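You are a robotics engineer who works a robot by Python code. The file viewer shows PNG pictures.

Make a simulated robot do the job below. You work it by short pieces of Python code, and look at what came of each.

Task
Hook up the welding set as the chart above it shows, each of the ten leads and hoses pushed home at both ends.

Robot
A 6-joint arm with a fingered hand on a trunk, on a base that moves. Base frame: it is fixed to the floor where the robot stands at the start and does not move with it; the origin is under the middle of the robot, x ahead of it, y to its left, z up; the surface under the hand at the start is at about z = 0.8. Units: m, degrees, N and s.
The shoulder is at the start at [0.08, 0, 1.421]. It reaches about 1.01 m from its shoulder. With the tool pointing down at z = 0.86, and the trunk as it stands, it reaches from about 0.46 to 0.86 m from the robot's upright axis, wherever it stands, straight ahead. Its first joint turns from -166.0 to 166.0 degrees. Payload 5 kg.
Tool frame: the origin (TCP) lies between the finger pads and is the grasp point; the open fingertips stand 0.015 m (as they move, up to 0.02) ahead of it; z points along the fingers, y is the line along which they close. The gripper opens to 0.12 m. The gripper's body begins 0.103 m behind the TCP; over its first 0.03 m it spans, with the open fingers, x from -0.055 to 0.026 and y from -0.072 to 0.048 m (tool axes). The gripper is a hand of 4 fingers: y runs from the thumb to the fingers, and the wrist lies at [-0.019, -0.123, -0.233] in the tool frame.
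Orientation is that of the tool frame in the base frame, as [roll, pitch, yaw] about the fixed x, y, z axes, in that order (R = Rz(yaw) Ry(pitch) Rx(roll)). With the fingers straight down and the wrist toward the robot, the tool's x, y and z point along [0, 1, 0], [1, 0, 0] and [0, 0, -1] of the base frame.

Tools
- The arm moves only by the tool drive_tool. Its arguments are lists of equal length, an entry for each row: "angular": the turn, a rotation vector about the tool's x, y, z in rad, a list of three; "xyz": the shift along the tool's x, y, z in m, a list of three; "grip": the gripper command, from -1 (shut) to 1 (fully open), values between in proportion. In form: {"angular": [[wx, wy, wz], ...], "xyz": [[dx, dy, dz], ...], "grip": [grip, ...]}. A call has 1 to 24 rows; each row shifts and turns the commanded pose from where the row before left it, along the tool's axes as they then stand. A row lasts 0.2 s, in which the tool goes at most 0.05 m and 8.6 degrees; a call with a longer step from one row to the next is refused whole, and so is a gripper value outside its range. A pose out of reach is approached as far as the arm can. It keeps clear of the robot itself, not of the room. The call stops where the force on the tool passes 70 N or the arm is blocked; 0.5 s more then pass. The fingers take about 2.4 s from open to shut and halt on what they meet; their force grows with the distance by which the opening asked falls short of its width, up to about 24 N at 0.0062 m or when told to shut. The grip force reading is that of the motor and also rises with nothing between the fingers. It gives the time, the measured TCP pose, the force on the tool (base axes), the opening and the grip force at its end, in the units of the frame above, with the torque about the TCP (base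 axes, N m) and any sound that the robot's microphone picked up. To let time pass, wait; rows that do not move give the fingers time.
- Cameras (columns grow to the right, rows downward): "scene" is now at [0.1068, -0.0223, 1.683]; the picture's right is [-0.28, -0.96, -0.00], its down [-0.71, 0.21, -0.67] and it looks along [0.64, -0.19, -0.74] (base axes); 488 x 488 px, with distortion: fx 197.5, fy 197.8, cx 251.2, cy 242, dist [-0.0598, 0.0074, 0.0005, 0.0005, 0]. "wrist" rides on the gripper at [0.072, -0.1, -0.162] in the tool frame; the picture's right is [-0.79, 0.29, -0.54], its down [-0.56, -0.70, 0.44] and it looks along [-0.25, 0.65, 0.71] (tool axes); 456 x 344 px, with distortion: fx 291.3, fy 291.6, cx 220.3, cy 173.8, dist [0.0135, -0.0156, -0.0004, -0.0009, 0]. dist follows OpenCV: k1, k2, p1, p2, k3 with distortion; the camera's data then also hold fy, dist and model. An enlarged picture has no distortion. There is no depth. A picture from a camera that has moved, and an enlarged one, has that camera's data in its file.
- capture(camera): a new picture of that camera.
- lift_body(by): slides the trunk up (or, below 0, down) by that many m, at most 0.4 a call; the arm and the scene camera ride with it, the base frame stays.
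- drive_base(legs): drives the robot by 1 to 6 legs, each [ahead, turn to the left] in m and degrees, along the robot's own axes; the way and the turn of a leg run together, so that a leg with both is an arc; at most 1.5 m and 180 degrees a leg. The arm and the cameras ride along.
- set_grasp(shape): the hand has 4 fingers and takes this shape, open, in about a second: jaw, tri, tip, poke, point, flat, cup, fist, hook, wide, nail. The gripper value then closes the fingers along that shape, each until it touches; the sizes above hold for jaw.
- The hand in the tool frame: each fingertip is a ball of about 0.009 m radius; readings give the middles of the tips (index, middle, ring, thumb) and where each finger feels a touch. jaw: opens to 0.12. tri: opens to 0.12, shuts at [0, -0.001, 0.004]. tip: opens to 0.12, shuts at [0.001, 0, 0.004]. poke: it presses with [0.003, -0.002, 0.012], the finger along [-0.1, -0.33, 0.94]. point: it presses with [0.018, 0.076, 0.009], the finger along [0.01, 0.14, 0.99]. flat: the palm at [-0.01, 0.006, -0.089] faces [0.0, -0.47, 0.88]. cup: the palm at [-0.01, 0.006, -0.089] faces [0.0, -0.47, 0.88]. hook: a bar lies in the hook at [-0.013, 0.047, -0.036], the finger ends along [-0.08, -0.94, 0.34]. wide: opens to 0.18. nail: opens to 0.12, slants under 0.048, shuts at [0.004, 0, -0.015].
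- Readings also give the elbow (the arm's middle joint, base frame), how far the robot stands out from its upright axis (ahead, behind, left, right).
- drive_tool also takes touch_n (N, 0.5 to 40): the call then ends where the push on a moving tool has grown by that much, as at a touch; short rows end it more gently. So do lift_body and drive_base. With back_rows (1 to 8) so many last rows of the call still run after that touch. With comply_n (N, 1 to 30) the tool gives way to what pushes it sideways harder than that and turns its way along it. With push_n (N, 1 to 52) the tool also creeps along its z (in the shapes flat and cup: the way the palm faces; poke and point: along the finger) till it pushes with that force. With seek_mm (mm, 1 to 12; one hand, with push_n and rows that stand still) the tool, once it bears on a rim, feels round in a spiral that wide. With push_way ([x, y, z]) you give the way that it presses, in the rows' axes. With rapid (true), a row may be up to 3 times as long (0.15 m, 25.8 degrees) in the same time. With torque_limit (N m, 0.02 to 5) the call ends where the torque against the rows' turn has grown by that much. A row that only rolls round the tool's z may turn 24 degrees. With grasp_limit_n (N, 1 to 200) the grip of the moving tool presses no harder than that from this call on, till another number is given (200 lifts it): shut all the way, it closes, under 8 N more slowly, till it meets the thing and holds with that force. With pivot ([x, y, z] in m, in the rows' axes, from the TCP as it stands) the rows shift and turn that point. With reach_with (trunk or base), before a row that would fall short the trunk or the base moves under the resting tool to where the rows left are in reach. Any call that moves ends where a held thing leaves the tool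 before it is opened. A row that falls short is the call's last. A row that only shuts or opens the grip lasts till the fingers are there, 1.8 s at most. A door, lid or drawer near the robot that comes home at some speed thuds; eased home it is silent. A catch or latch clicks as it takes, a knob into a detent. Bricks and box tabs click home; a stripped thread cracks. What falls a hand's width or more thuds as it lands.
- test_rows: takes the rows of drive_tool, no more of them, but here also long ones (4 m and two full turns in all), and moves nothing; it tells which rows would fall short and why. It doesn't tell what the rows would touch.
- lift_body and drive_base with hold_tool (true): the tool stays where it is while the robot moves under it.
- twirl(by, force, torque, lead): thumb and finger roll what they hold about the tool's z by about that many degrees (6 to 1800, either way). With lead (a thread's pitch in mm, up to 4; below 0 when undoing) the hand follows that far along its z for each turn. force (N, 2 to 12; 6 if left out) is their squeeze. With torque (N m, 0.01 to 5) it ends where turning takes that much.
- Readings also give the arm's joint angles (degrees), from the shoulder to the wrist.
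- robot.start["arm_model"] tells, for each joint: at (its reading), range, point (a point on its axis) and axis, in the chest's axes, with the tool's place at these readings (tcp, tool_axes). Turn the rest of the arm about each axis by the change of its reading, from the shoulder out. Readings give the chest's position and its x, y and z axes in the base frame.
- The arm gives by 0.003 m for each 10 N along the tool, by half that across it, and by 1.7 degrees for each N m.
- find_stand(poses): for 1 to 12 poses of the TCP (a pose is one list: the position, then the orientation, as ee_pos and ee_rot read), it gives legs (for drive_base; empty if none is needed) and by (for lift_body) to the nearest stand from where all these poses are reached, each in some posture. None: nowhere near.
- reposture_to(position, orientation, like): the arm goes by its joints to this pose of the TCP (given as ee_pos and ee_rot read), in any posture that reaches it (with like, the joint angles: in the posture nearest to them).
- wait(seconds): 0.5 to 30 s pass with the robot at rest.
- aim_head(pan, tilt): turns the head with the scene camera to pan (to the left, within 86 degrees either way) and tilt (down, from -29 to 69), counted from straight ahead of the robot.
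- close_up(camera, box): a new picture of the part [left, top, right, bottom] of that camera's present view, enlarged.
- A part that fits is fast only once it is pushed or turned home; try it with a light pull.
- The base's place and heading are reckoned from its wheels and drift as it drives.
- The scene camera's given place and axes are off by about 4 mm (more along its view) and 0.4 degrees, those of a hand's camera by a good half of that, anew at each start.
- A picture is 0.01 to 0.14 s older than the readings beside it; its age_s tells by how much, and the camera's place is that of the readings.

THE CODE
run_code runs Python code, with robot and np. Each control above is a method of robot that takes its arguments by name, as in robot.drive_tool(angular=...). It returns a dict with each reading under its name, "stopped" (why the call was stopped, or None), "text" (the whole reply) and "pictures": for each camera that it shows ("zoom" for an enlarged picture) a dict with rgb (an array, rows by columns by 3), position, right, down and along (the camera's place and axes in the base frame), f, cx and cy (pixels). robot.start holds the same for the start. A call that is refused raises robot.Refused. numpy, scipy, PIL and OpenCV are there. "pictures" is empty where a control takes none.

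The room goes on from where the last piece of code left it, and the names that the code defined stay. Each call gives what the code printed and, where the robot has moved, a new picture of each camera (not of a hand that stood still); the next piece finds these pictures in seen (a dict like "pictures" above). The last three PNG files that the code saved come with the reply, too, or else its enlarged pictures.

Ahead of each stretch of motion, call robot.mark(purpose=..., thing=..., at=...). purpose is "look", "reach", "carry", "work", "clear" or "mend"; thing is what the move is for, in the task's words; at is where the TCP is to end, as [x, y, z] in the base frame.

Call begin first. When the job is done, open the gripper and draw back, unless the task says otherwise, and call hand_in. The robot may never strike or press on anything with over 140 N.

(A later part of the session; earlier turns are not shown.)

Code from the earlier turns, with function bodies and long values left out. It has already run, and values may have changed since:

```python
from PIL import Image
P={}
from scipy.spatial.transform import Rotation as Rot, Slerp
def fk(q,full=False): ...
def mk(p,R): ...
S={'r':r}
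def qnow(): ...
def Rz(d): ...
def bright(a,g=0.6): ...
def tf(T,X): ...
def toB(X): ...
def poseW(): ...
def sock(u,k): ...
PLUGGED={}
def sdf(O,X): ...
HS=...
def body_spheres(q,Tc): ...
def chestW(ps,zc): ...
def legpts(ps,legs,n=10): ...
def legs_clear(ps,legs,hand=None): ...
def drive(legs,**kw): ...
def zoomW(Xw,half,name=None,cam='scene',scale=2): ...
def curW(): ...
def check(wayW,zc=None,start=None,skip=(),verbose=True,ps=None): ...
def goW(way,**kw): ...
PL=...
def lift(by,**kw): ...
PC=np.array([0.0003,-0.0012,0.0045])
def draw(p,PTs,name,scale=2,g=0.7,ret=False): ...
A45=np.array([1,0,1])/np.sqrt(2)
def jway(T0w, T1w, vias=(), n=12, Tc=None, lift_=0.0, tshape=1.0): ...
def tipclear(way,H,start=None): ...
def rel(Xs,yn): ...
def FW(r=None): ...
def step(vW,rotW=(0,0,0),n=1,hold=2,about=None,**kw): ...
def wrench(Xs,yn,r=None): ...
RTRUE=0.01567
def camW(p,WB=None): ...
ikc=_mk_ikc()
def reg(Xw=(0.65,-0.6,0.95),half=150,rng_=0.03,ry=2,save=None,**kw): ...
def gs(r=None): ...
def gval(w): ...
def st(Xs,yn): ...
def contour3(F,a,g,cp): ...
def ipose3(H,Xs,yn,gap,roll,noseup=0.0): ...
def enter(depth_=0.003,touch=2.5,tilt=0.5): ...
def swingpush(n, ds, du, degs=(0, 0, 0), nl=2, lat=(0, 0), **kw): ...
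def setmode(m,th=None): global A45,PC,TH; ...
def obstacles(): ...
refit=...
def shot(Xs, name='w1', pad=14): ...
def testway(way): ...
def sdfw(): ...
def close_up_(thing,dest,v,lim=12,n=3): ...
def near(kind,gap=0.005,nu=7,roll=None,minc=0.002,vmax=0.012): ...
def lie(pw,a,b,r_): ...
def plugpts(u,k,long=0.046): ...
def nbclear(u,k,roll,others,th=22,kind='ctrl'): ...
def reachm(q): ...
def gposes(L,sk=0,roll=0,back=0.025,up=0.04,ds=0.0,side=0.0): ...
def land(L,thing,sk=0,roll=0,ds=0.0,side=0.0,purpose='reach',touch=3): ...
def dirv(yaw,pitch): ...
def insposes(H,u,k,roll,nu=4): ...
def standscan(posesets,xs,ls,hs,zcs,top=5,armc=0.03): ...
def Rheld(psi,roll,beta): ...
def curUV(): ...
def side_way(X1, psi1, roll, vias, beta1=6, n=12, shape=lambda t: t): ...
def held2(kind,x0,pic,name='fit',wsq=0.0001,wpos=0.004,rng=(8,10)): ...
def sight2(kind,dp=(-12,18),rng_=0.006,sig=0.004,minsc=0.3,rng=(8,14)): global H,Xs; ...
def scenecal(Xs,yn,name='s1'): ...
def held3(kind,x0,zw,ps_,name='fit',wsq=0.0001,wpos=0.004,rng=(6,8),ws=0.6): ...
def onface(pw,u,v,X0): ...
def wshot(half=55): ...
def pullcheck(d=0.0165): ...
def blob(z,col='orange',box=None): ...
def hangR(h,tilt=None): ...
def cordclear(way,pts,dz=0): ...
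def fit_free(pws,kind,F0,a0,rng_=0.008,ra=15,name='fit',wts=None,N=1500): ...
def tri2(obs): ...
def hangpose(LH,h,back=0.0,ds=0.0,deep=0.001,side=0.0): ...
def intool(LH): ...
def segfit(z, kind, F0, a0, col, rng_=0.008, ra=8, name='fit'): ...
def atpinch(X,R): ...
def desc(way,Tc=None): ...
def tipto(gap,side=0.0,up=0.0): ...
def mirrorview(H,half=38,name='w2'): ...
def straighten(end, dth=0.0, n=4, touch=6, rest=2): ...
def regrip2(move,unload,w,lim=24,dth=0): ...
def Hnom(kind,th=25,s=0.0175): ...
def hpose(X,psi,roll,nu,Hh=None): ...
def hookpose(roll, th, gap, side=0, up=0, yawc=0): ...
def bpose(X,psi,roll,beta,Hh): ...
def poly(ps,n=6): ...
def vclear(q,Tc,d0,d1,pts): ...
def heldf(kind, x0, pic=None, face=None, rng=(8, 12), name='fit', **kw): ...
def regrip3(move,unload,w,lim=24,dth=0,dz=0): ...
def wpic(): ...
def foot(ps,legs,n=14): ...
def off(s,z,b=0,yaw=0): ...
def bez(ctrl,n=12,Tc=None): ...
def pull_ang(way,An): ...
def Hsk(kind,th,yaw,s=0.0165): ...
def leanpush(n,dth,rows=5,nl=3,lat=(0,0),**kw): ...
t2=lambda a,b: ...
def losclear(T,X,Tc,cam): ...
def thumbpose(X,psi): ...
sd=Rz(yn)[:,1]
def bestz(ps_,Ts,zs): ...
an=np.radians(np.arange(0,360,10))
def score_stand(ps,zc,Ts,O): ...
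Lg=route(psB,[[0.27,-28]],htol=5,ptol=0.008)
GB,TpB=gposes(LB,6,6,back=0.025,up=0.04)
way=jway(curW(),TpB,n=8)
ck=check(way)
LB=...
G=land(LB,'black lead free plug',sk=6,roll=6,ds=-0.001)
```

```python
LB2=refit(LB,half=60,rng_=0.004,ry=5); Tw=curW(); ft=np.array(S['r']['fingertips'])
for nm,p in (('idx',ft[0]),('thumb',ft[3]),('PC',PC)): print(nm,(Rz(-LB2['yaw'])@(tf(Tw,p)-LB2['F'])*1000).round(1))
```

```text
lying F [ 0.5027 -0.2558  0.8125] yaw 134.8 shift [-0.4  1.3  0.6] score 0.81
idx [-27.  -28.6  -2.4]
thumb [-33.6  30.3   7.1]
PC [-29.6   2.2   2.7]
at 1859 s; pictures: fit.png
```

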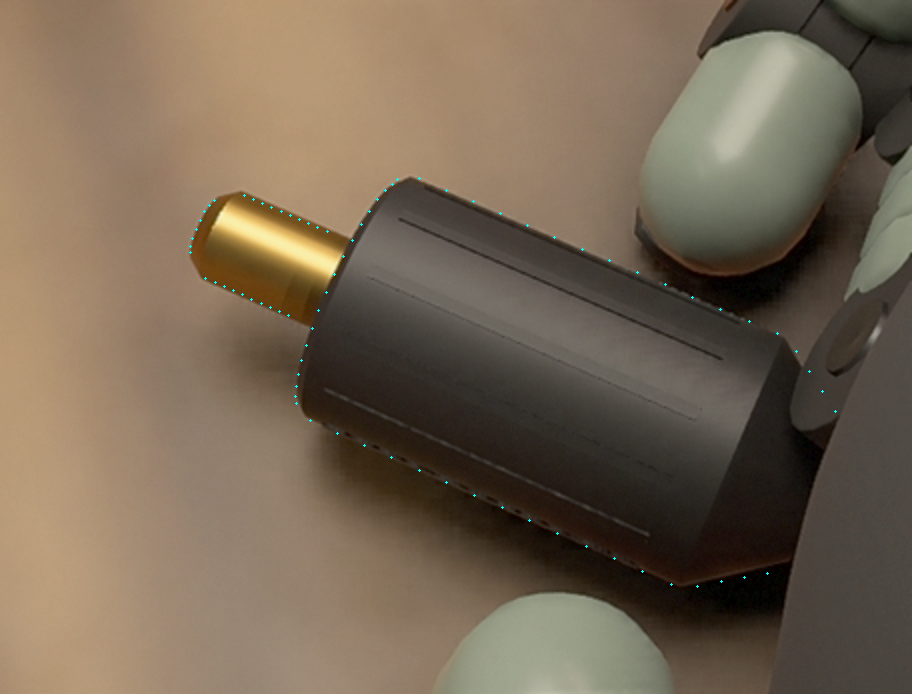

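```python
a=Rz(LB2['yaw']+5)[:,0]
Tw=curW(); Rn=Rot.from_rotvec(a*np.radians(-3)).as_matrix(); pi=tf(Tw,ft[0]); Tn=mk(pi+Rn@(Tw[:3,3]-pi)+a*0.0035+[0,0,0.001],Rn@Tw[:3,:3])
print('thumb z change',(tf(Tn,ft[3])-tf(Tw,ft[3])).round(4),'cam clear',sdf({'bp':obstacles()['bp']},tf(Tn,HS[12:13,:3]))-0.019)
Tl=Tn.copy(); Tl[:3,3]+=[0.025,0.005,0.05]; check([Tl],start=Tn)
r=step(a*0.0035+[0,0,0.001],rotW=a*-3,n=1,hold=0,about=ft[0])
r=close_up_('black lead free plug',sock('ps','MINUS'),[0.025,0.005,0.05],lim=14); FW(r); print(qnow().round(0))
z=zoomW(tf(curW(),PC+A45*0.012),60,cam='wrist'); H=held2('power',np.array([0,0,26,2,0]),z,rng=(10,14))
```

```text
thumb z change [-0.0029  0.0019 -0.0021] cam clear [[0.009]]
joint margin 15 [  32.   39.   53.  -41. -100.  140.] clear 0.012 ('table', 'idx') max step 11 end q [  32.   39.   53.  -41. -100.  140.]
   None 1860.2 TCP W [ 0.5173 -0.2737  0.7966] {}
  F W [ 0.3 -0.2  1. ] T W [-0.004 -0.042  0.04 ] tips [0.0026, 0.0303, -0.0145] [0.0033, -0.0297, -0.0174]
None 1862.8 Pc [ 0.5193 -0.2773  0.8123] [[0.0047, 0.0166, -0.0147], [-0.0106, -0.0031, -0.0692], [-0.0331, -0.0059, -0.0782], [0.0032, -0.0208, -0.0173]] [[0.0056, 0.0113, -0.0155], None, None, [0.0033, -0.0135, -0.0163]]
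  F W [ 0.6 -0.4  3.6] T W [ 0.001  0.014 -0.05 ] tips [0.0047, 0.0166, -0.0147] [0.0032, -0.0208, -0.0173]
  grip 1862.8 0.0182 14.1 [0.0047, 0.0166, -0.0147] [0.0032, -0.0208, -0.0173] ([0.0056, 0.0113, -0.0155], [0.0033, -0.0135, -0.0163])
None
  grip 1864.8 0.0176 13.8 [0.0047, 0.0166, -0.0147] [0.0032, -0.0208, -0.0173] ([0.0053, 0.011, -0.014], [0.0025, -0.0128, -0.0174])
  F W [-1.5  1.2 -0.3] T W [-0.013  0.015 -0.04 ] tips [0.0047, 0.0166, -0.0147] [0.0032, -0.0208, -0.0173]
[  32.   39.   53.  -40. -100.  140.]
held2 [ 0.6 -1.3 30.4  0.5  1. ] score 0.90 tip [0.0445 0.0001 0.0046] next [(0.9, 0, 1), (0.9, 0, 1), (0.9, 0, 1), (0.9, 0, 1), (0.9, 0, 1)]
at 1865 s; pictures: scene, wrist, fit.png
```

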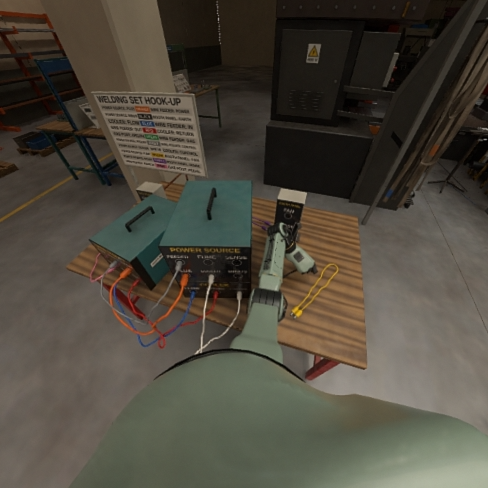

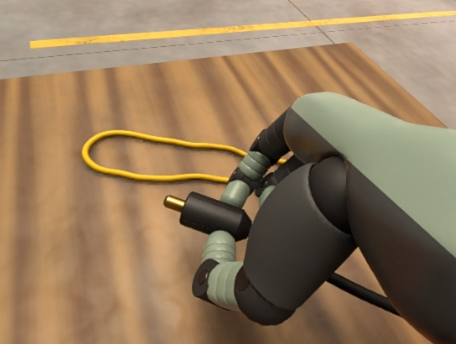

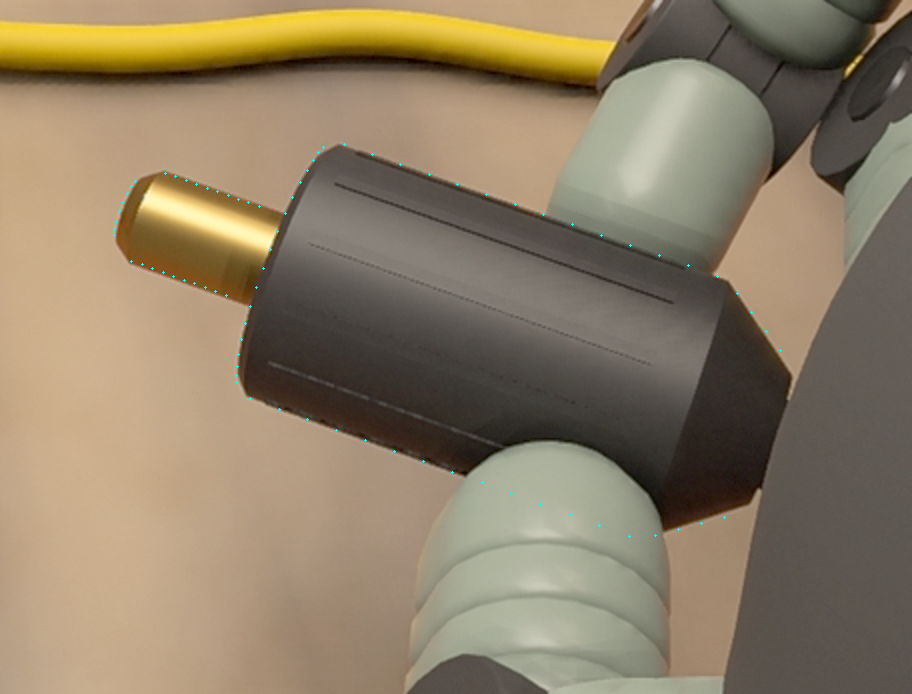

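```python
Tw=curW(); Tu=Tw.copy(); Tu[2,3]+=0.175; z1=S['r']['chest position'][2]+0.175
print('cam/wrist to booth',(sdf({'bp':obstacles()['bp']},tf(Tw,np.vstack([HS[12,:3],[-0.019,-0.123,-0.233]])))-[0.019,0.06]).round(3))
Tc=chestW(poseW(),z1); Xs=sock('ps','MINUS'); yn=16.5
for ro in (0,10,20):
    Tg=ipose3(H,Xs,yn,0.04,ro,5); way=jway(Tu,Tg,vias=[(0.80,-0.28,1.03),(0.90,-0.40,1.0)],n=12,Tc=Tc); print(ro); check(way,zc=z1,start=Tu); tipclear(way,H,start=Tu)
desc(way,Tc)
```

```text
cam/wrist to booth [[0.037 0.072]]
0
joint margin 8 [  28.   11.   98.  -44. -107.  123.] clear 0.006 ('ps', 'wrist') max step 8 end q [-14. -14. 115. -47. -98. 127.]
tip clear 0.040 ps 47 / 48
10
joint margin 8 [  29.   11.   99.  -42. -107.  122.] clear 0.016 ('ps', 'wrist') max step 8 end q [ -9. -17. 119. -38. -93. 126.]
tip clear 0.040 ps 47 / 48
20
joint margin 7 [  7. -20. 128. -31. -97. 124.] clear 0.026 ('ps', 'wrist') max step 8 end q [ -1. -19. 123. -27. -89. 124.]
tip clear 0.040 ps 48 / 49
  pinch [ 0.61 -0.28  1.04] nose yaw 145 up 1 U up -85 [32, 25, 78, -41, -105, 130]
  pinch [ 0.66 -0.28  1.04] nose yaw 149 up 1 U up -83 [31, 16, 93, -40, -107, 124]
  pinch [ 0.71 -0.3   1.04] nose yaw 154 up 1 U up -82 [29, 7, 105, -39, -107, 121]
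  pinch [ 0.75 -0.31  1.03] nose yaw 158 up 1 U up -80 [27, 0, 113, -37, -106, 119]
  pinch [ 0.79 -0.33  1.03] nose yaw 163 up 1 U up -79 [25, -6, 120, -36, -105, 119]
  pinch [ 0.82 -0.35  1.03] nose yaw 167 up 1 U up -77 [21, -11, 124, -34, -103, 119]
  pinch [ 0.84 -0.37  1.02] nose yaw 172 up 1 U up -76 [17, -16, 127, -33, -101, 121]
  pinch [ 0.86 -0.4   1.01] nose yaw 176 up 2 U up -75 [12, -19, 128, -32, -99, 122]
  pinch [ 0.87 -0.43  1.01] nose yaw -179 up 2 U up -73 [7, -20, 128, -31, -97, 124]
  pinch [ 0.87 -0.45  1.  ] nose yaw -174 up 3 U up -72 [3, -21, 127, -30, -94, 125]
  pinch [ 0.87 -0.48  0.99] nose yaw -170 up 4 U up -71 [0, -20, 126, -29, -92, 125]
  pinch [ 0.86 -0.51  0.99] nose yaw -165 up 5 U up -69 [-1, -19, 123, -27, -88, 124]
at 1865 s; pictures: none, as the robot has not moved
```

```python
lift(0.175); FW(S['r']); gs()
Tg=ipose3(H,Xs,yn,0.04,20,5); way=jway(curW(),Tg,vias=[(0.80,-0.28,1.04),(0.90,-0.40,1.01)],n=12); check(way); testway(way)
z=zoomW(np.array([0.66,-0.38,0.9]),55,'zb')
```

```text
stopped: None | time_s: 1867.3 | ee_pos: [1.1356, 0.3874, 1.0185] | chest position: [1.6453, -0.1106, 1.5438]
  F W [-0.1 -0.3  0.1] T W [0.024 0.033 0.02 ] tips [0.0047, 0.0166, -0.0147] [0.0032, -0.0208, -0.0173]
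  grip 1867.3 0.0176 14.3 [0.0047, 0.0166, -0.0147] [0.0032, -0.0208, -0.0173] ([0.0052, 0.0116, -0.014], [0.003, -0.0128, -0.0168])
joint margin 6 [ 10. -19. 129. -31. -99. 122.] clear 0.031 ('ps', 'wrist') max step 8 end q [ -1. -19. 123. -27. -89. 123.]
would fall short: row 8, 9, 10, 11, 12 (row 8: the arm would meet the robot's body; short by 0.016 m and 2.0 degrees; the last pose is in reach with the trunk moved by -0.05 m; with reach_with the robot looks for a place from which the rows are in reach)
at 1868 s; pictures: scene, wrist, zb.png
```

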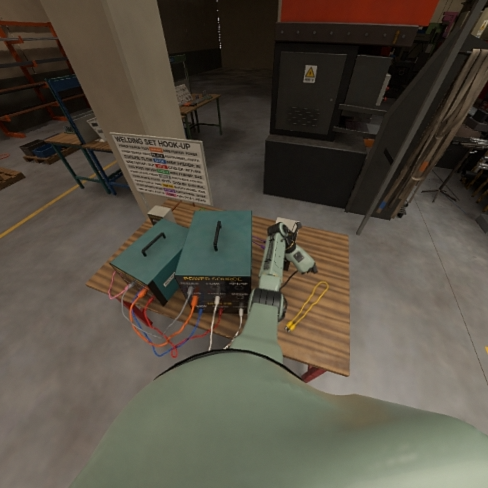

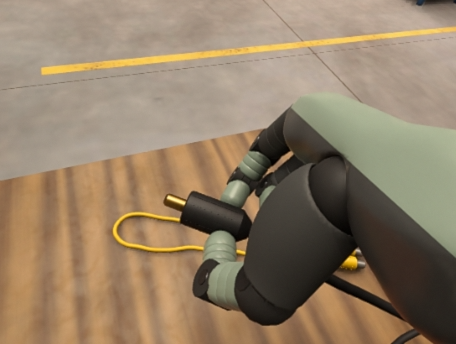

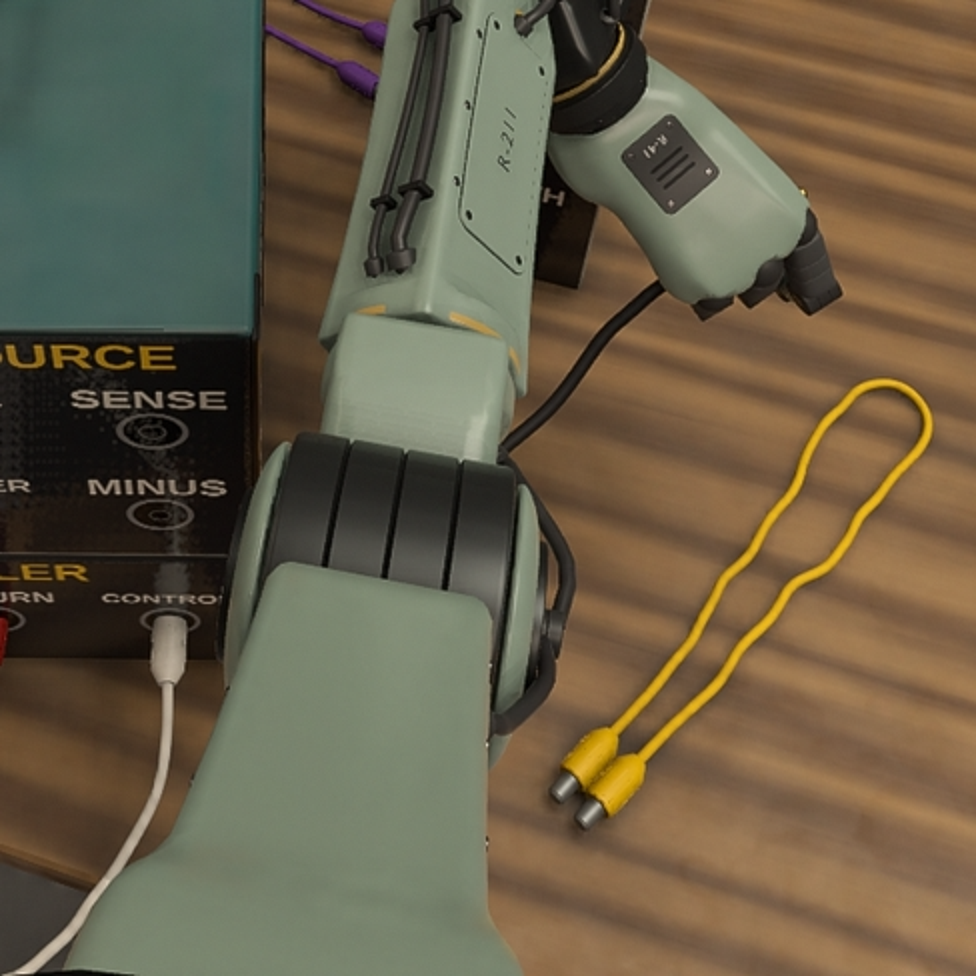

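```python
ps0=poseW(); zc=S['r']['chest position'][2]; X_,R_=body_spheres(qnow(),chestW(np.array([0,0,0.]),zc))
for Lg in ([[-0.12,5]],[[-0.14,8]],[[-0.16,10]],[[-0.16,4]]):
    ps=legpts(ps0,Lg,1)[-1]; Tc=chestW(ps,zc); Ts=Tc@fk(qnow()); print(Lg,ps.round(3),np.round(legs_clear(ps0,Lg,(X_,R_)),3),tf(Ts,PC).round(3))
    way=jway(Ts,Tg,vias=[(0.82,-0.32,1.04),(0.90,-0.42,1.01)],n=12,Tc=Tc); check(way,zc=zc,start=Ts,ps=ps); print('  min q2',min(ikc(np.linalg.inv(Tc)@T)[1] for T in way).round(0))
```

```text
[[-0.12, 5]] [   1.344   -0.245 -137.4  ] [0.36  0.046] [ 0.634 -0.258  1.035]
joint margin 6 [  23.   11.  101.  -38. -109.  125.] clear 0.029 ('ps', 'wrist') max step 8 end q [  4.  -2. 108. -27. -90. 122.]
  min q2 -3.0
[[-0.14, 8]] [   1.356   -0.23  -134.4  ] [0.361 0.028] [ 0.649 -0.279  1.035]
joint margin 7 [  25.   13.   98.  -38. -108.  125.] clear 0.022 ('ps', 'wrist') max step 8 end q [  7.   1. 105. -27. -90. 122.]
  min q2 -0.0
[[-0.16, 10]] [   1.369   -0.215 -132.4  ] [0.362 0.019] [ 0.664 -0.289  1.035]
joint margin 7 [  24.   13.   98.  -38. -108.  125.] clear 0.017 ('ps', 'wrist') max step 8 end q [  9.   4. 102. -27. -89. 123.]
  min q2 2.0
[[-0.16, 4]] [   1.375   -0.221 -138.4  ] [0.362 0.048] [ 0.666 -0.221  1.035]
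joint margin 6 [  21.   14.   97.  -38. -109.  127.] clear 0.045 ('ps', 'wrist') max step 7 end q [  3.   4. 102. -27. -89. 123.]
  min q2 3.0
at 1868 s; pictures: none, as the robot has not moved
```

```python
robot.mark(purpose='carry',thing='black lead plug to POWER SOURCE MINUS',at=toB(Tg[:3,3]).tolist())
drive([[-0.12,4]]); FW(S['r']); gs(); reg(np.array([0.7,-0.55,0.95]),half=100,rng_=0.02,ry=2)
Xs=sock('ps','MINUS'); Tg=ipose3(H,Xs,yn,0.04,20,5); way=jway(curW(),Tg,vias=[(0.82,-0.31,1.04),(0.90,-0.42,1.01)],n=12); ck=check(way); ok=testway(way)
if ok and ck[1]>0.02:
    S['roll']=20; r=goW(way,vmax=0.035,quiet=True); print(r['stopped'],r['time_s']); FW(r); gs(); sight2('power',rng_=0.01); print('  off model',(Rz(-yn)@(Xs-sock('ps','MINUS'))*1000).round(1))
```

```text
stopped: None | time_s: 1869.4 | ee_pos: [1.2174, 0.3514, 1.0192] | force: [0.2, 0.1, -1.6] | robot x, y, heading: [1.7662, -0.1118, -178.8]
  W [   1.3464   -0.2444 -138.5997]
  F W [ 0.1  0.2 -1.6] T W [ 0.042 -0.004 -0.06 ] tips [0.0047, 0.0166, -0.0147] [0.0032, -0.0208, -0.0173]
  grip 1869.4 0.0176 14.0 [0.0047, 0.0166, -0.0147] [0.0032, -0.0208, -0.0173] ([0.0045, 0.0107, -0.0138], [0.0033, -0.0138, -0.0171])
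register [-0.0008  0.0021  0.1933] score 0.615
  at [   1.3454   -0.242  -138.4064]
joint margin 6 [  22.    9.  104.  -38. -109.  124.] clear 0.033 ('ps', 'wrist') max step 8 end q [  3.  -2. 109. -27. -90. 123.]
every row is in reach
None 1872.4
  F W [-0.1 -0.5 -0.1] T W [-0.004  0.036  0.   ] tips [0.0047, 0.0166, -0.0147] [0.0031, -0.0191, -0.0169]
  grip 1872.4 0.0176 14.1 [0.0047, 0.0166, -0.0147] [0.0031, -0.0191, -0.0169] ([0.0042, 0.0107, -0.0154], [0.0037, -0.0131, -0.0173])
ring [ 0.7759 -0.5317  0.9907] shift (out,side,up) mm [-0.8  2.2  0.7] score 1.00
ringfine [ 0.7747 -0.5315  0.9886] shift (out,side,up) [-1.1  0.5 -2.1] yaw 16.2 n 120 rms 0.08
held2 [-0.7  0.3 30.8  2.4  4. ] score 0.72 tip [0.0464 0.     0.0005] next [(0.72, 2, 4), (0.72, 2, 4), (0.61, 7, -7), (0.61, 7, -7), (0.61, 7, -7)]
  th_eff 22
tip gap/side/up mm [45.7  1.3  5.4] axis side/up deg [4.5 6.9]
  off model [-2.   2.7 -1.4]
at 1872 s; pictures: scene, wrist, fit.png
```

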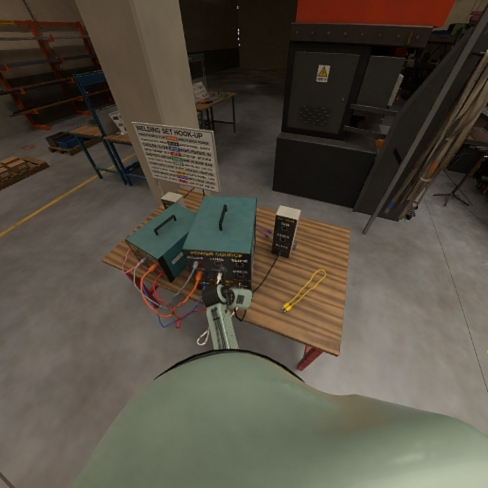

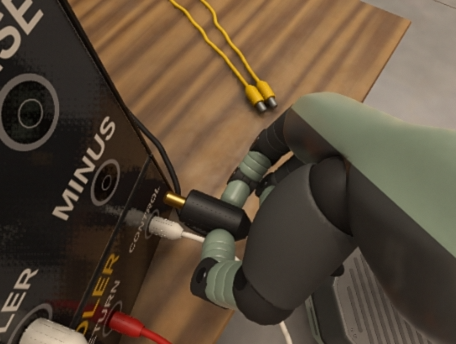

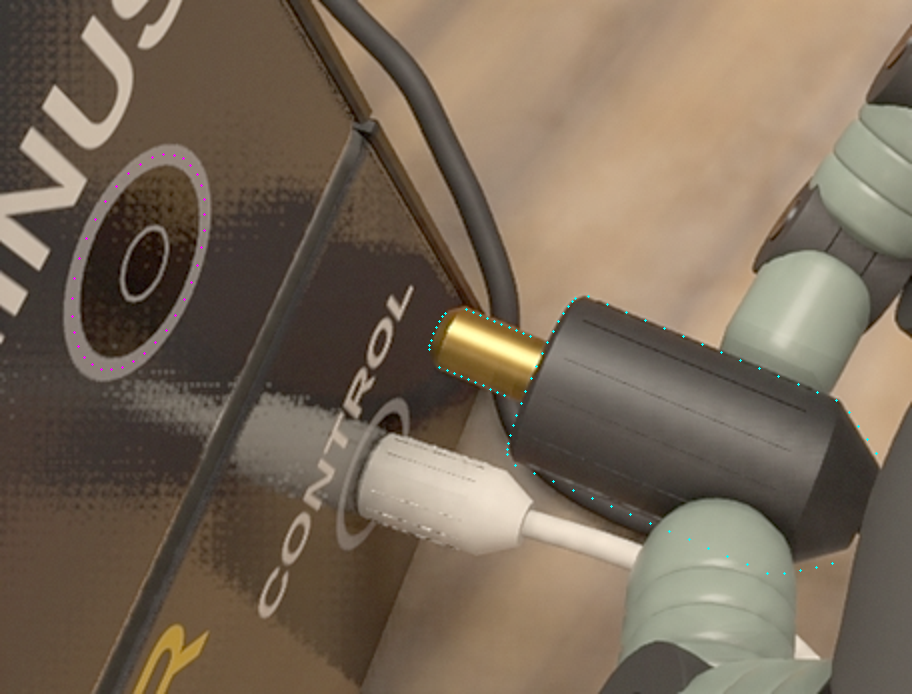

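```python
Xs1=Xs.copy(); near('power',gap=0.005,nu=2); print((Rz(-yn)@(Xs-Xs1)*1000).round(1))
```

```text
joint margin 23 [  7.   5. 102. -23. -92. 114.] clear 0.035 ('ps', 'cam') max step 4 end q [  7.   5. 102. -23. -92. 114.]
camgap 0.052
None 1873.9
  grip 1873.9 0.0175 13.9 [0.0037, 0.0166, -0.0154] [0.0024, -0.0203, -0.017] ([0.004, 0.0102, -0.0155], [0.0026, -0.0132, -0.0166])
ring [ 0.7742 -0.5329  0.9889] shift (out,side,up) mm [-0.9 -1.3  0.2] score 0.97
ringfine [ 0.7745 -0.533   0.9899] shift (out,side,up) [ 0.3 -0.2  1.1] yaw 16.4 n 86 rms 0.14
held2 [ 1.2 -1.6 30.2  2.4  1.1] score 0.72 tip [0.0437 0.0016 0.0044] next [(0.71, 2, 1), (0.71, 3, 1), (0.71, 5, -2), (0.63, 7, -6), (0.63, 7, -6)]
  th_eff 25
tip gap/side/up mm [ 6.8  0.6 -5.9] axis side/up deg [ 0.1 -0.6]
[-0.5 -1.5  1.3]
at 1874 s; pictures: scene, wrist, fit.png
```

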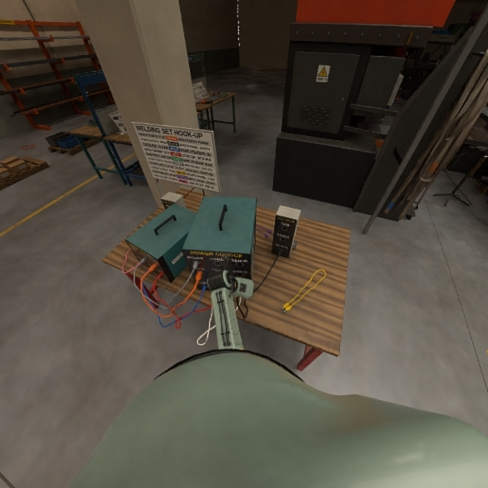

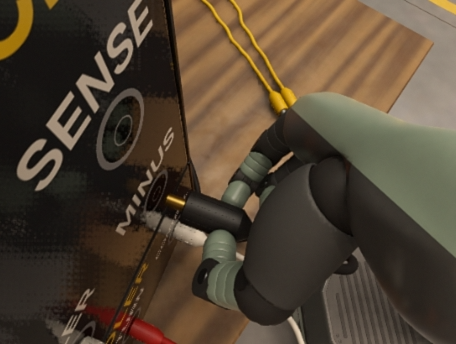

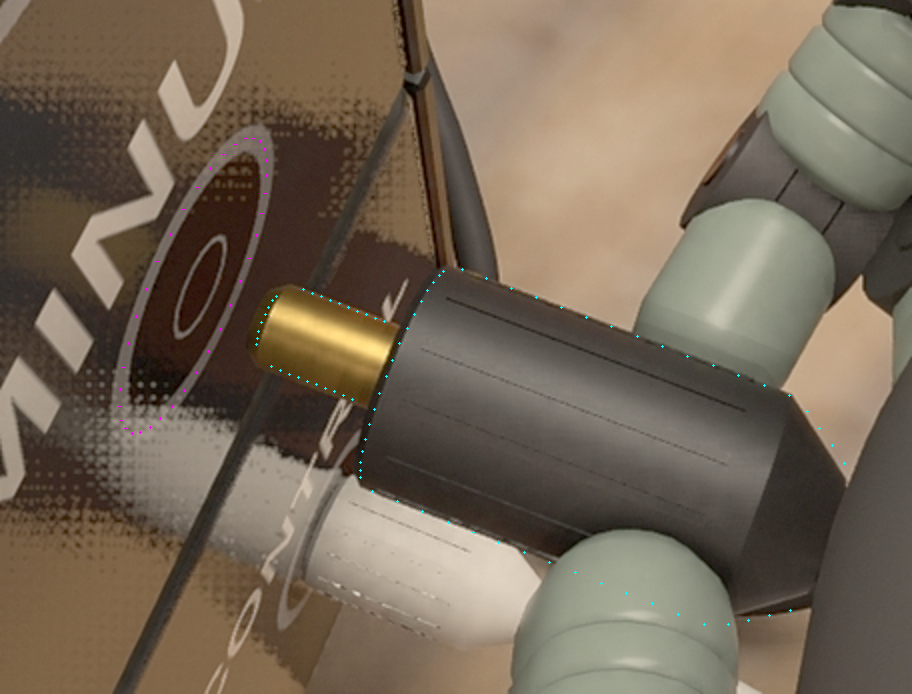

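```python
Tw=curW(); z=zoomW(Xs,20,'hz',scale=0); p=camW(z)
ring_=Xs+np.outer(np.cos(an),sd)*RTRUE+np.outer(np.sin(an),[0,0,RTRUE])
draw(p,[contour3(tf(Tw,H['F']),Tw[:3,:3]@H['a'],PL['power'],p['position'])[0],ring_],'hz',g=0.6)
z=zoomW(tf(Tw,H['F']-H['a']*0.008),45,cam='wrist'); H2=held2('power',H['x'],z,name='fit',rng=(4,6),wpos=0.001)
```

```text
held2 [ 1.  -1.1 30.1  2.5  0.7] score 0.70 tip [0.0436 0.0014 0.0042] next [(0.68, 4, -2), (0.68, 4, -2), (0.68, 4, -2), (0.68, 4, -2), (0.6, 7, -6)]
at 1874 s; pictures: hz.png, fit.png
```

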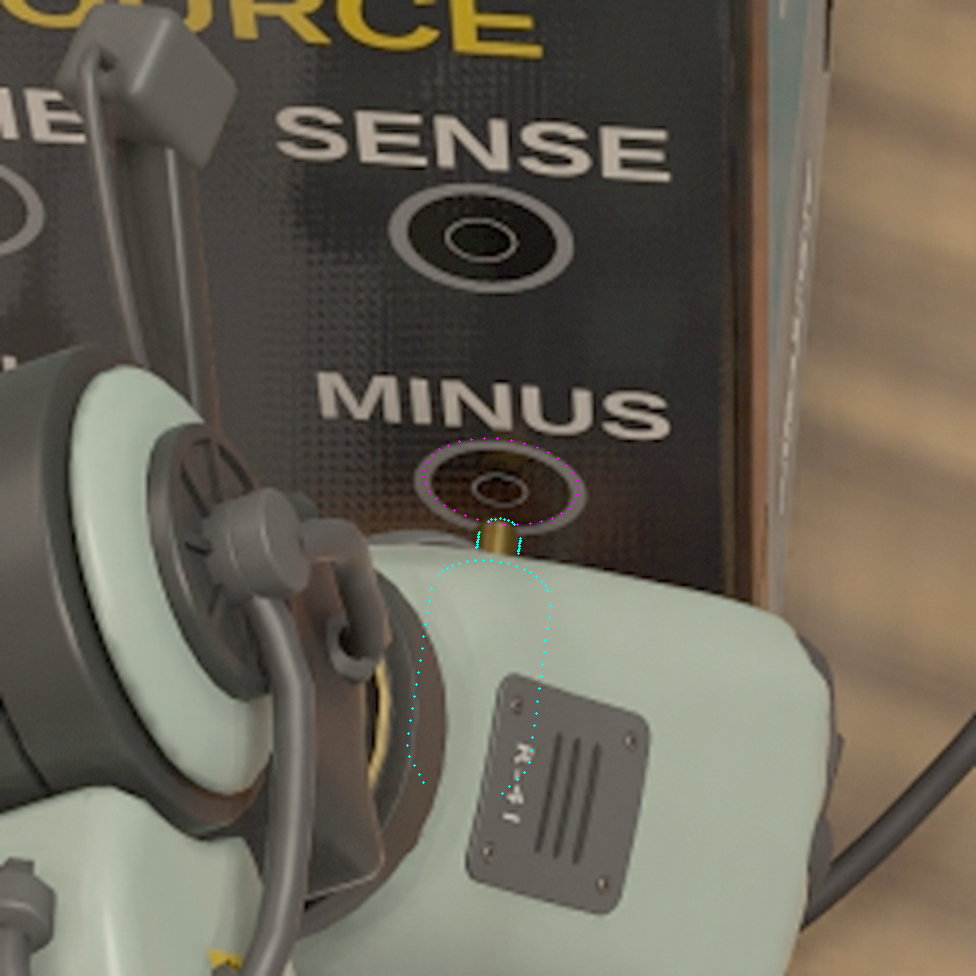

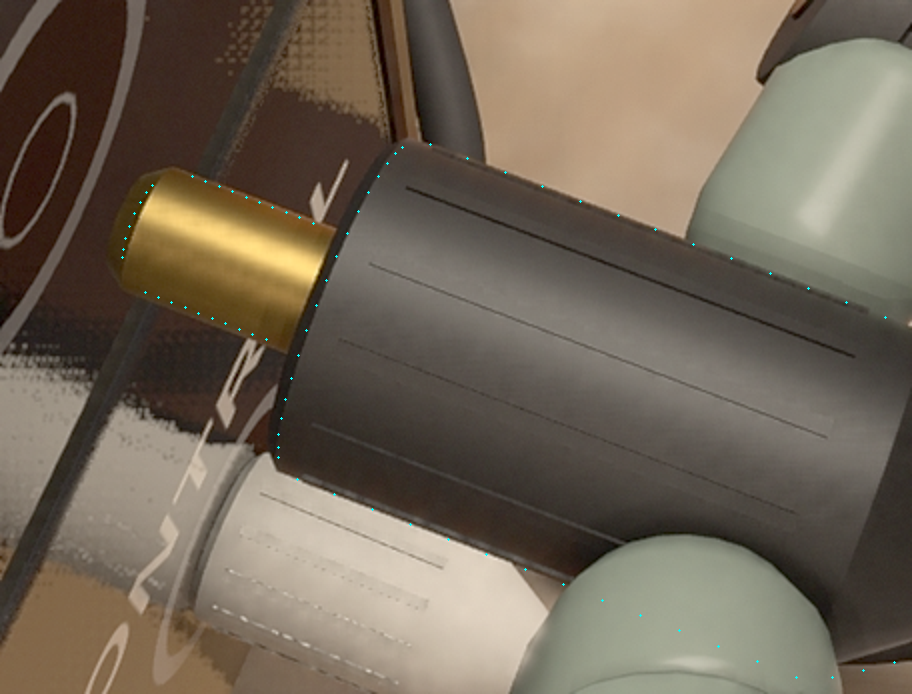

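```python
Tw=curW(); H['tip']=H['tip']+Tw[:3,:3].T@(Rz(yn)@[-0.001,0,0.0019]); rel(Xs,yn)
robot.mark(purpose='work',thing='black lead plug into POWER SOURCE MINUS',at=toB(ipose3(H,Xs,yn,-0.015,20,0)[:3,3]).tolist())
r=enter(0.005,touch=2.5); rel(Xs,yn); z=shot(Xs); Image.fromarray(bright(z['rgb'],0.6)).resize((912,688),Image.BICUBIC).save('z.png')
```

```text
tip gap/side/up mm [ 5.8  0.6 -4. ] axis side/up deg [ 0.1 -0.6]
enter: stopped in row 5: the force on the tool changed by as much a 1875.5
  F(out,side,up) [ 0.3  1.  -0.4] M [0.019 0.01  0.08 ] pinch [41.5 -0.1 -1.1] camgap 0.044 heard None
tip gap/side/up mm [-4.5 -0.  -1.3] axis side/up deg [ 0.1 -0.5]
at 1876 s; pictures: scene, wrist, z.png
```

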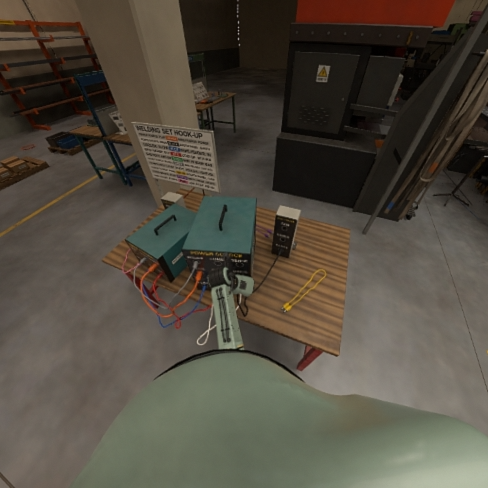

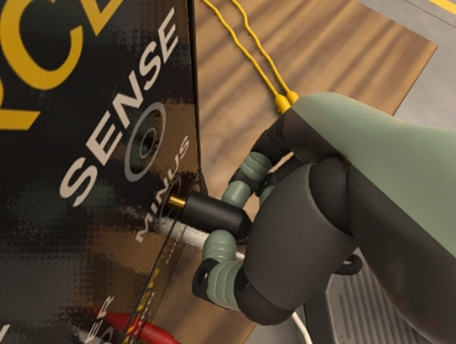

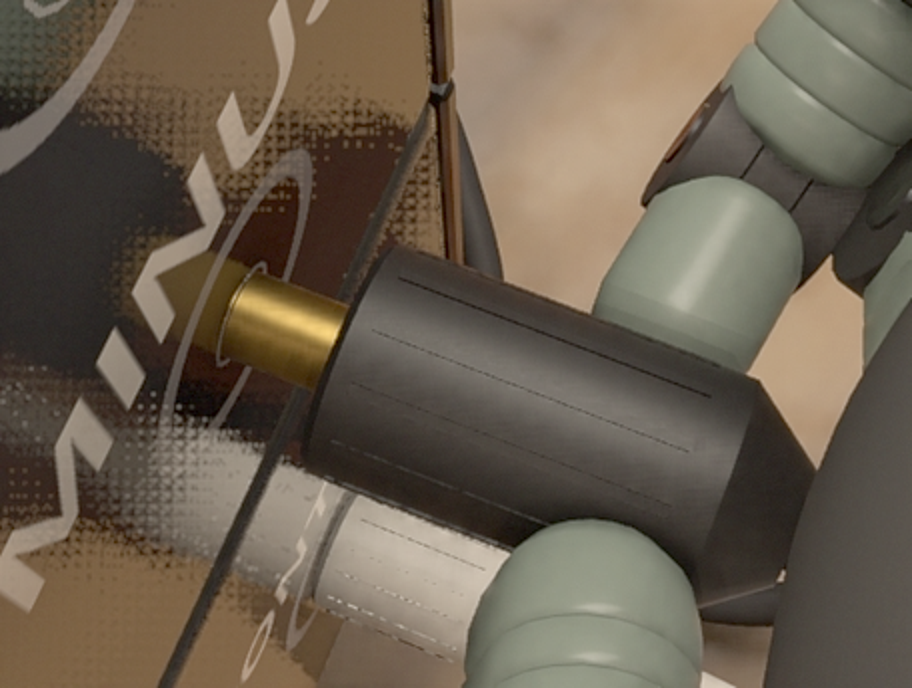

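```python
r=swingpush(12,0,0,degs=(0,2,-2,0),grasp_limit_n=24); gs()
if r.get('heard')!='snap':
    F,M=wrench(Xs,yn)
    if np.abs(F[1:]).max()<3 and np.abs(M[1:]).max()<0.12: r=swingpush(22,0,0,degs=(0,3,-3,-3,3,0)); gs()
z=shot(Xs); Image.fromarray(bright(z['rgb'],0.6)).resize((912,688),Image.BICUBIC).save('z.png')
```

```text
None 1876.8
  F(out,side,up) [11.6  5.5 -5. ] M [-0.087 -0.207 -0.273] pinch [32.7  2.3 -2.8] camgap 0.040 heard None
  grip 1876.8 0.0165 24.1 [0.0154, 0.0161, -0.0143] [0.0049, -0.0199, -0.0172] ([0.0167, 0.0086, -0.0094], [0.0047, -0.013, -0.0166])
at 1877 s; pictures: scene, wrist, z.png
```

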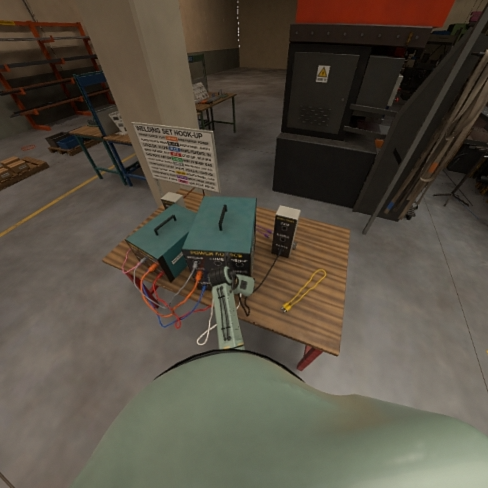

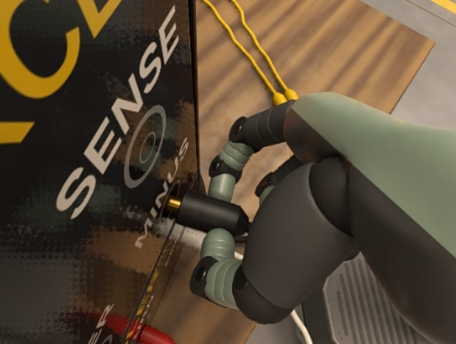

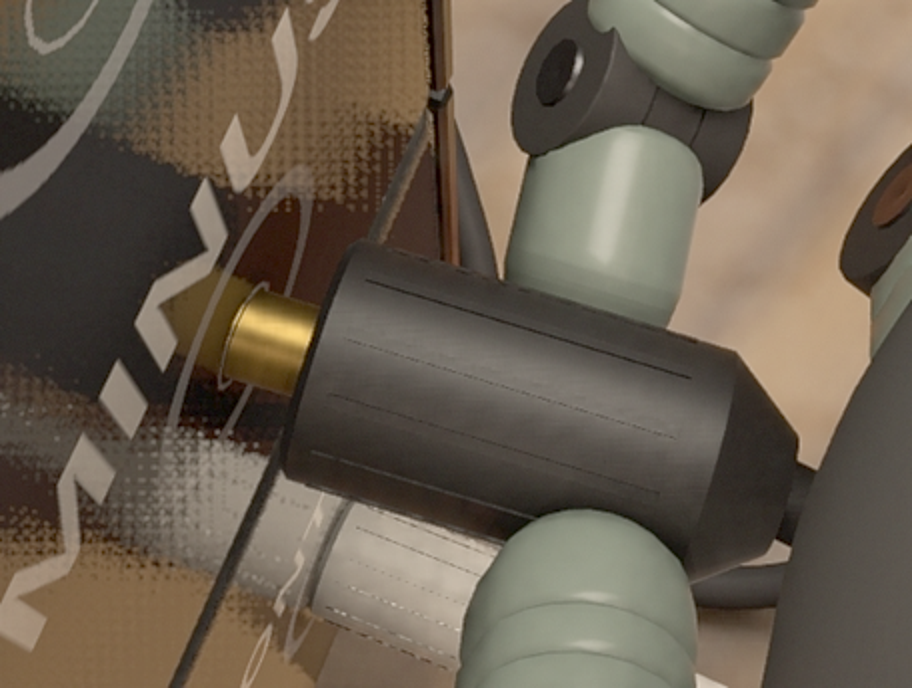

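```python
r=swingpush(12,-5,3.5,degs=(0,0,0,0),nl=3,lat=(1.3,-1.0)); gs()
z=shot(Xs); Image.fromarray(bright(z['rgb'],0.6)).resize((912,688),Image.BICUBIC).save('z.png')
```

```text
None 1878.2
  F(out,side,up) [ 4.3 -0.1 -0.1] M [0.035 0.106 0.184] pinch [34.6 -3.6  0.6] camgap 0.023 heard None
  grip 1878.2 0.0174 24.1 [0.0051, 0.0161, -0.0156] [0.0028, -0.0208, -0.0172] ([0.0049, 0.0109, -0.0148], [0.003, -0.0127, -0.018])
at 1878 s; pictures: scene, wrist, z.png
```

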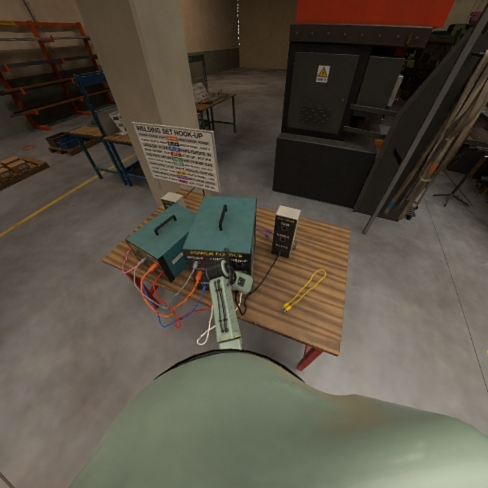

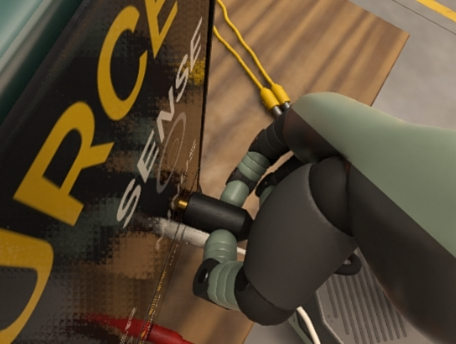

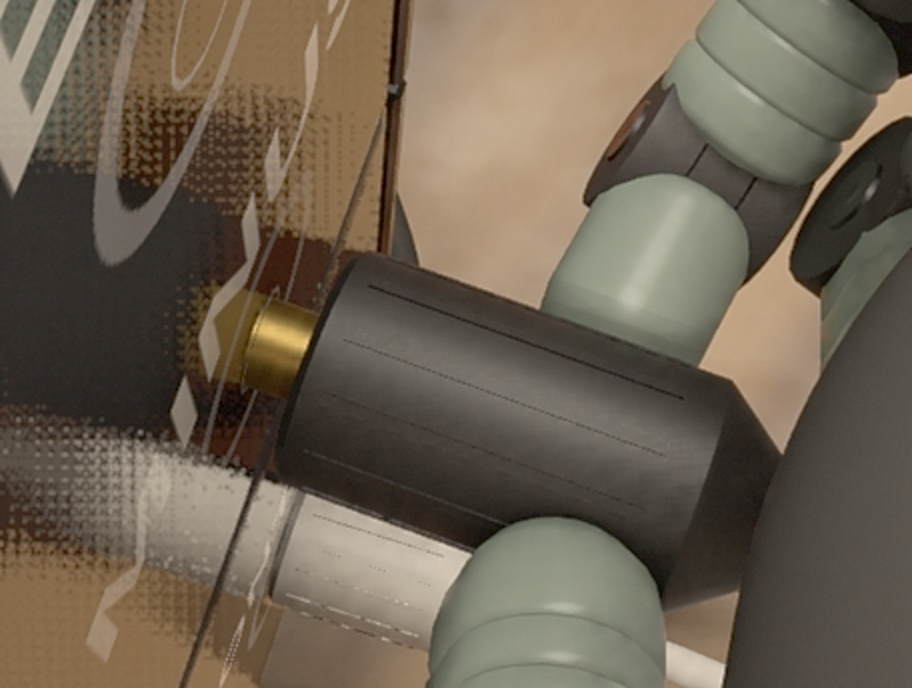

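```python
r=swingpush(20,3,-1.8,degs=(0,0,2,-2,-2,2),nl=2); gs()
z=shot(Xs); Image.fromarray(bright(z['rgb'],0.6)).resize((912,688),Image.BICUBIC).save('z.png')
```

```text
None 1879.8
  F(out,side,up) [11.5 -1.2  1.2] M [0.011 0.045 0.058] pinch [27.5 -0.7  0.4] camgap 0.022 heard snap
  grip 1879.8 0.0169 24.1 [0.0036, 0.016, -0.0153] [0.0016, -0.0195, -0.0172] ([0.0038, 0.0103, -0.0145], [0.0023, -0.0127, -0.0175])
at 1880 s; pictures: scene, wrist, z.png
```

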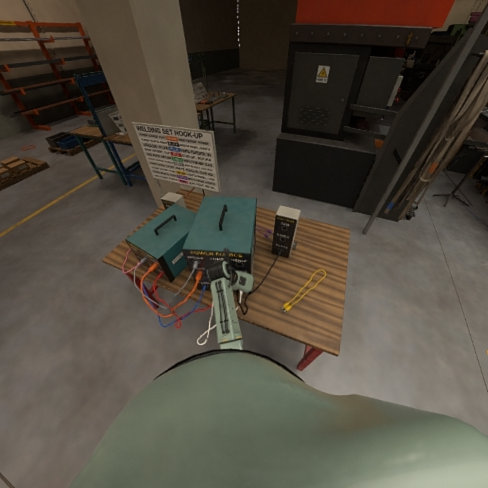

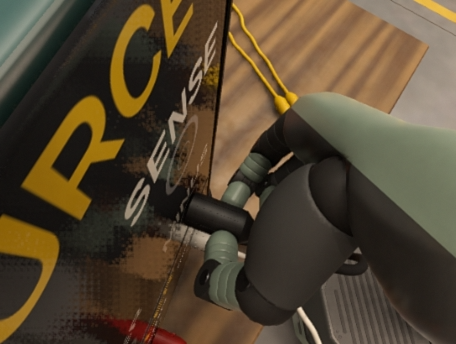

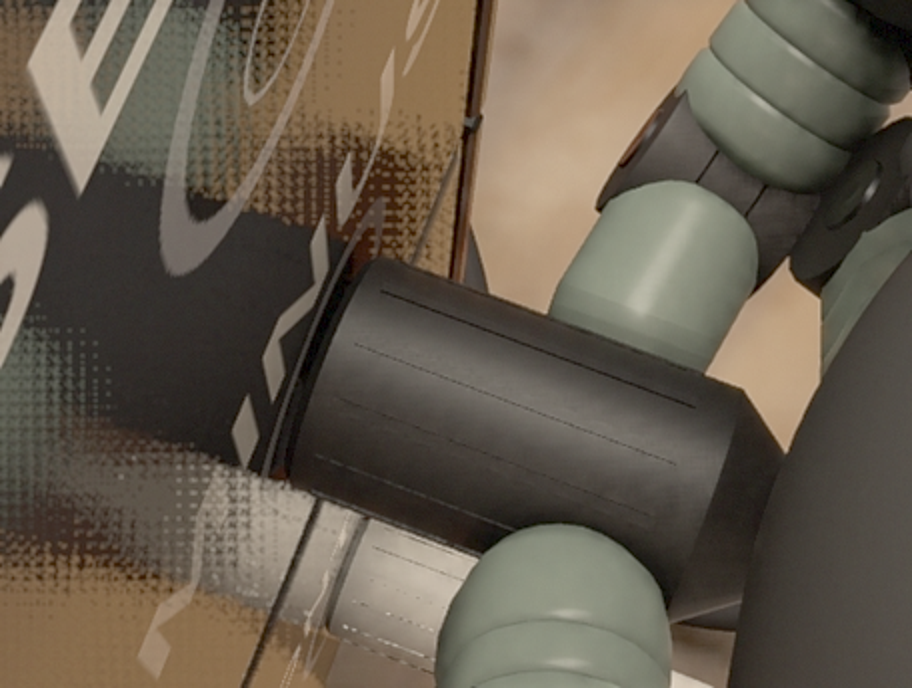

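```python
pullcheck(0.0105); st(Xs,yn); gs(); z=shot(Xs); Image.fromarray(bright(z['rgb'],0.6)).resize((912,688),Image.BICUBIC).save('z.png')
```

```text
None 1880.7 TCP W [ 0.8018 -0.5316  0.9752] {}
  F W [-6.   0.   0.5] T W [0.015 0.013 0.16 ] tips [0.0041, 0.0159, -0.0142] [0.0038, -0.0203, -0.0168]
pull 5.8 N, pinch moved -0.1 mm None
  F(out,side,up) [-5.8  1.7  0.5] M [0.04  0.079 0.169] pinch [28.6 -2.1  0. ] camgap 0.025 heard None
  grip 1880.7 0.0165 23.9 [0.0041, 0.0159, -0.0142] [0.0038, -0.0203, -0.0168] ([0.0047, 0.0107, -0.0138], [0.0038, -0.0127, -0.0159])
at 1881 s; pictures: scene, wrist, z.png
```

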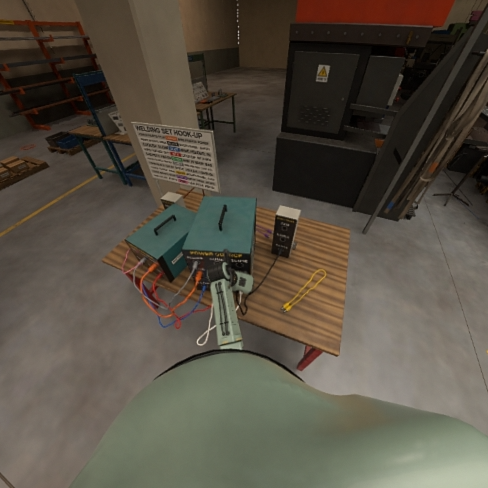

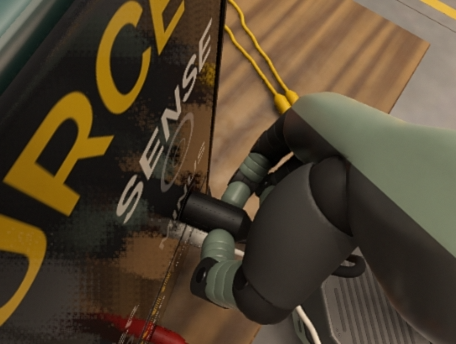

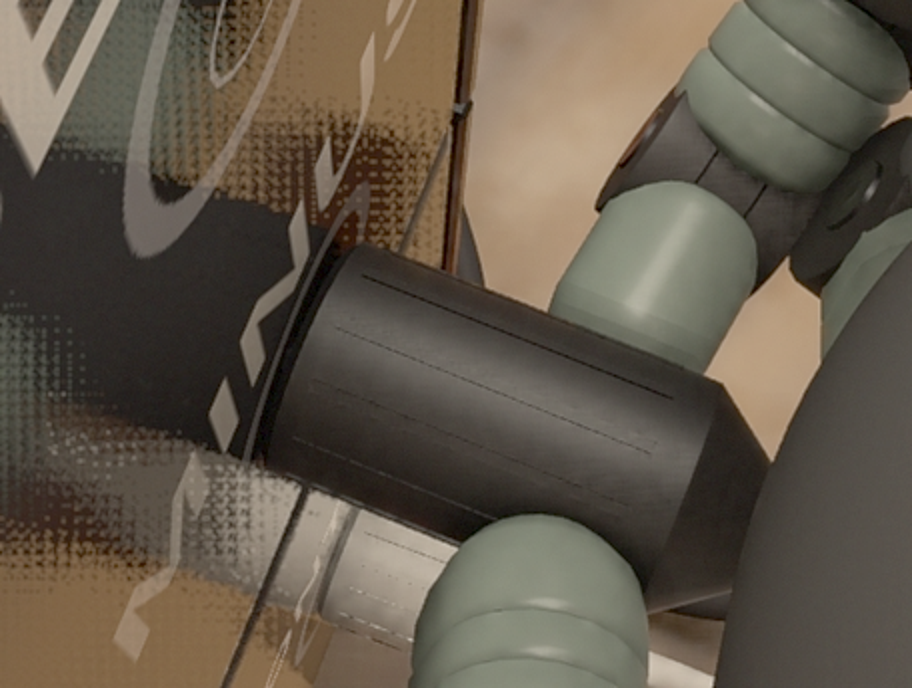

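```python
PLUGGED['ps MINUS']=(Xs.copy(),yn)
import linecache
ks=[k for k in linecache.cache if k.startswith('<') or 'piece' in k or 'code' in k]; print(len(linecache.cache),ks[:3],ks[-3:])
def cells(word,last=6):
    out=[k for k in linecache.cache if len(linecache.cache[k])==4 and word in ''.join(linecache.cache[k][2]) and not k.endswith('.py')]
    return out
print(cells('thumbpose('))
z=zoomW(np.array([0.31,-0.56,0.81]),22,'zp')
```

```text
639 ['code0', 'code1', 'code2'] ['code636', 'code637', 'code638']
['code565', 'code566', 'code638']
at 1881 s; pictures: zp.png
```

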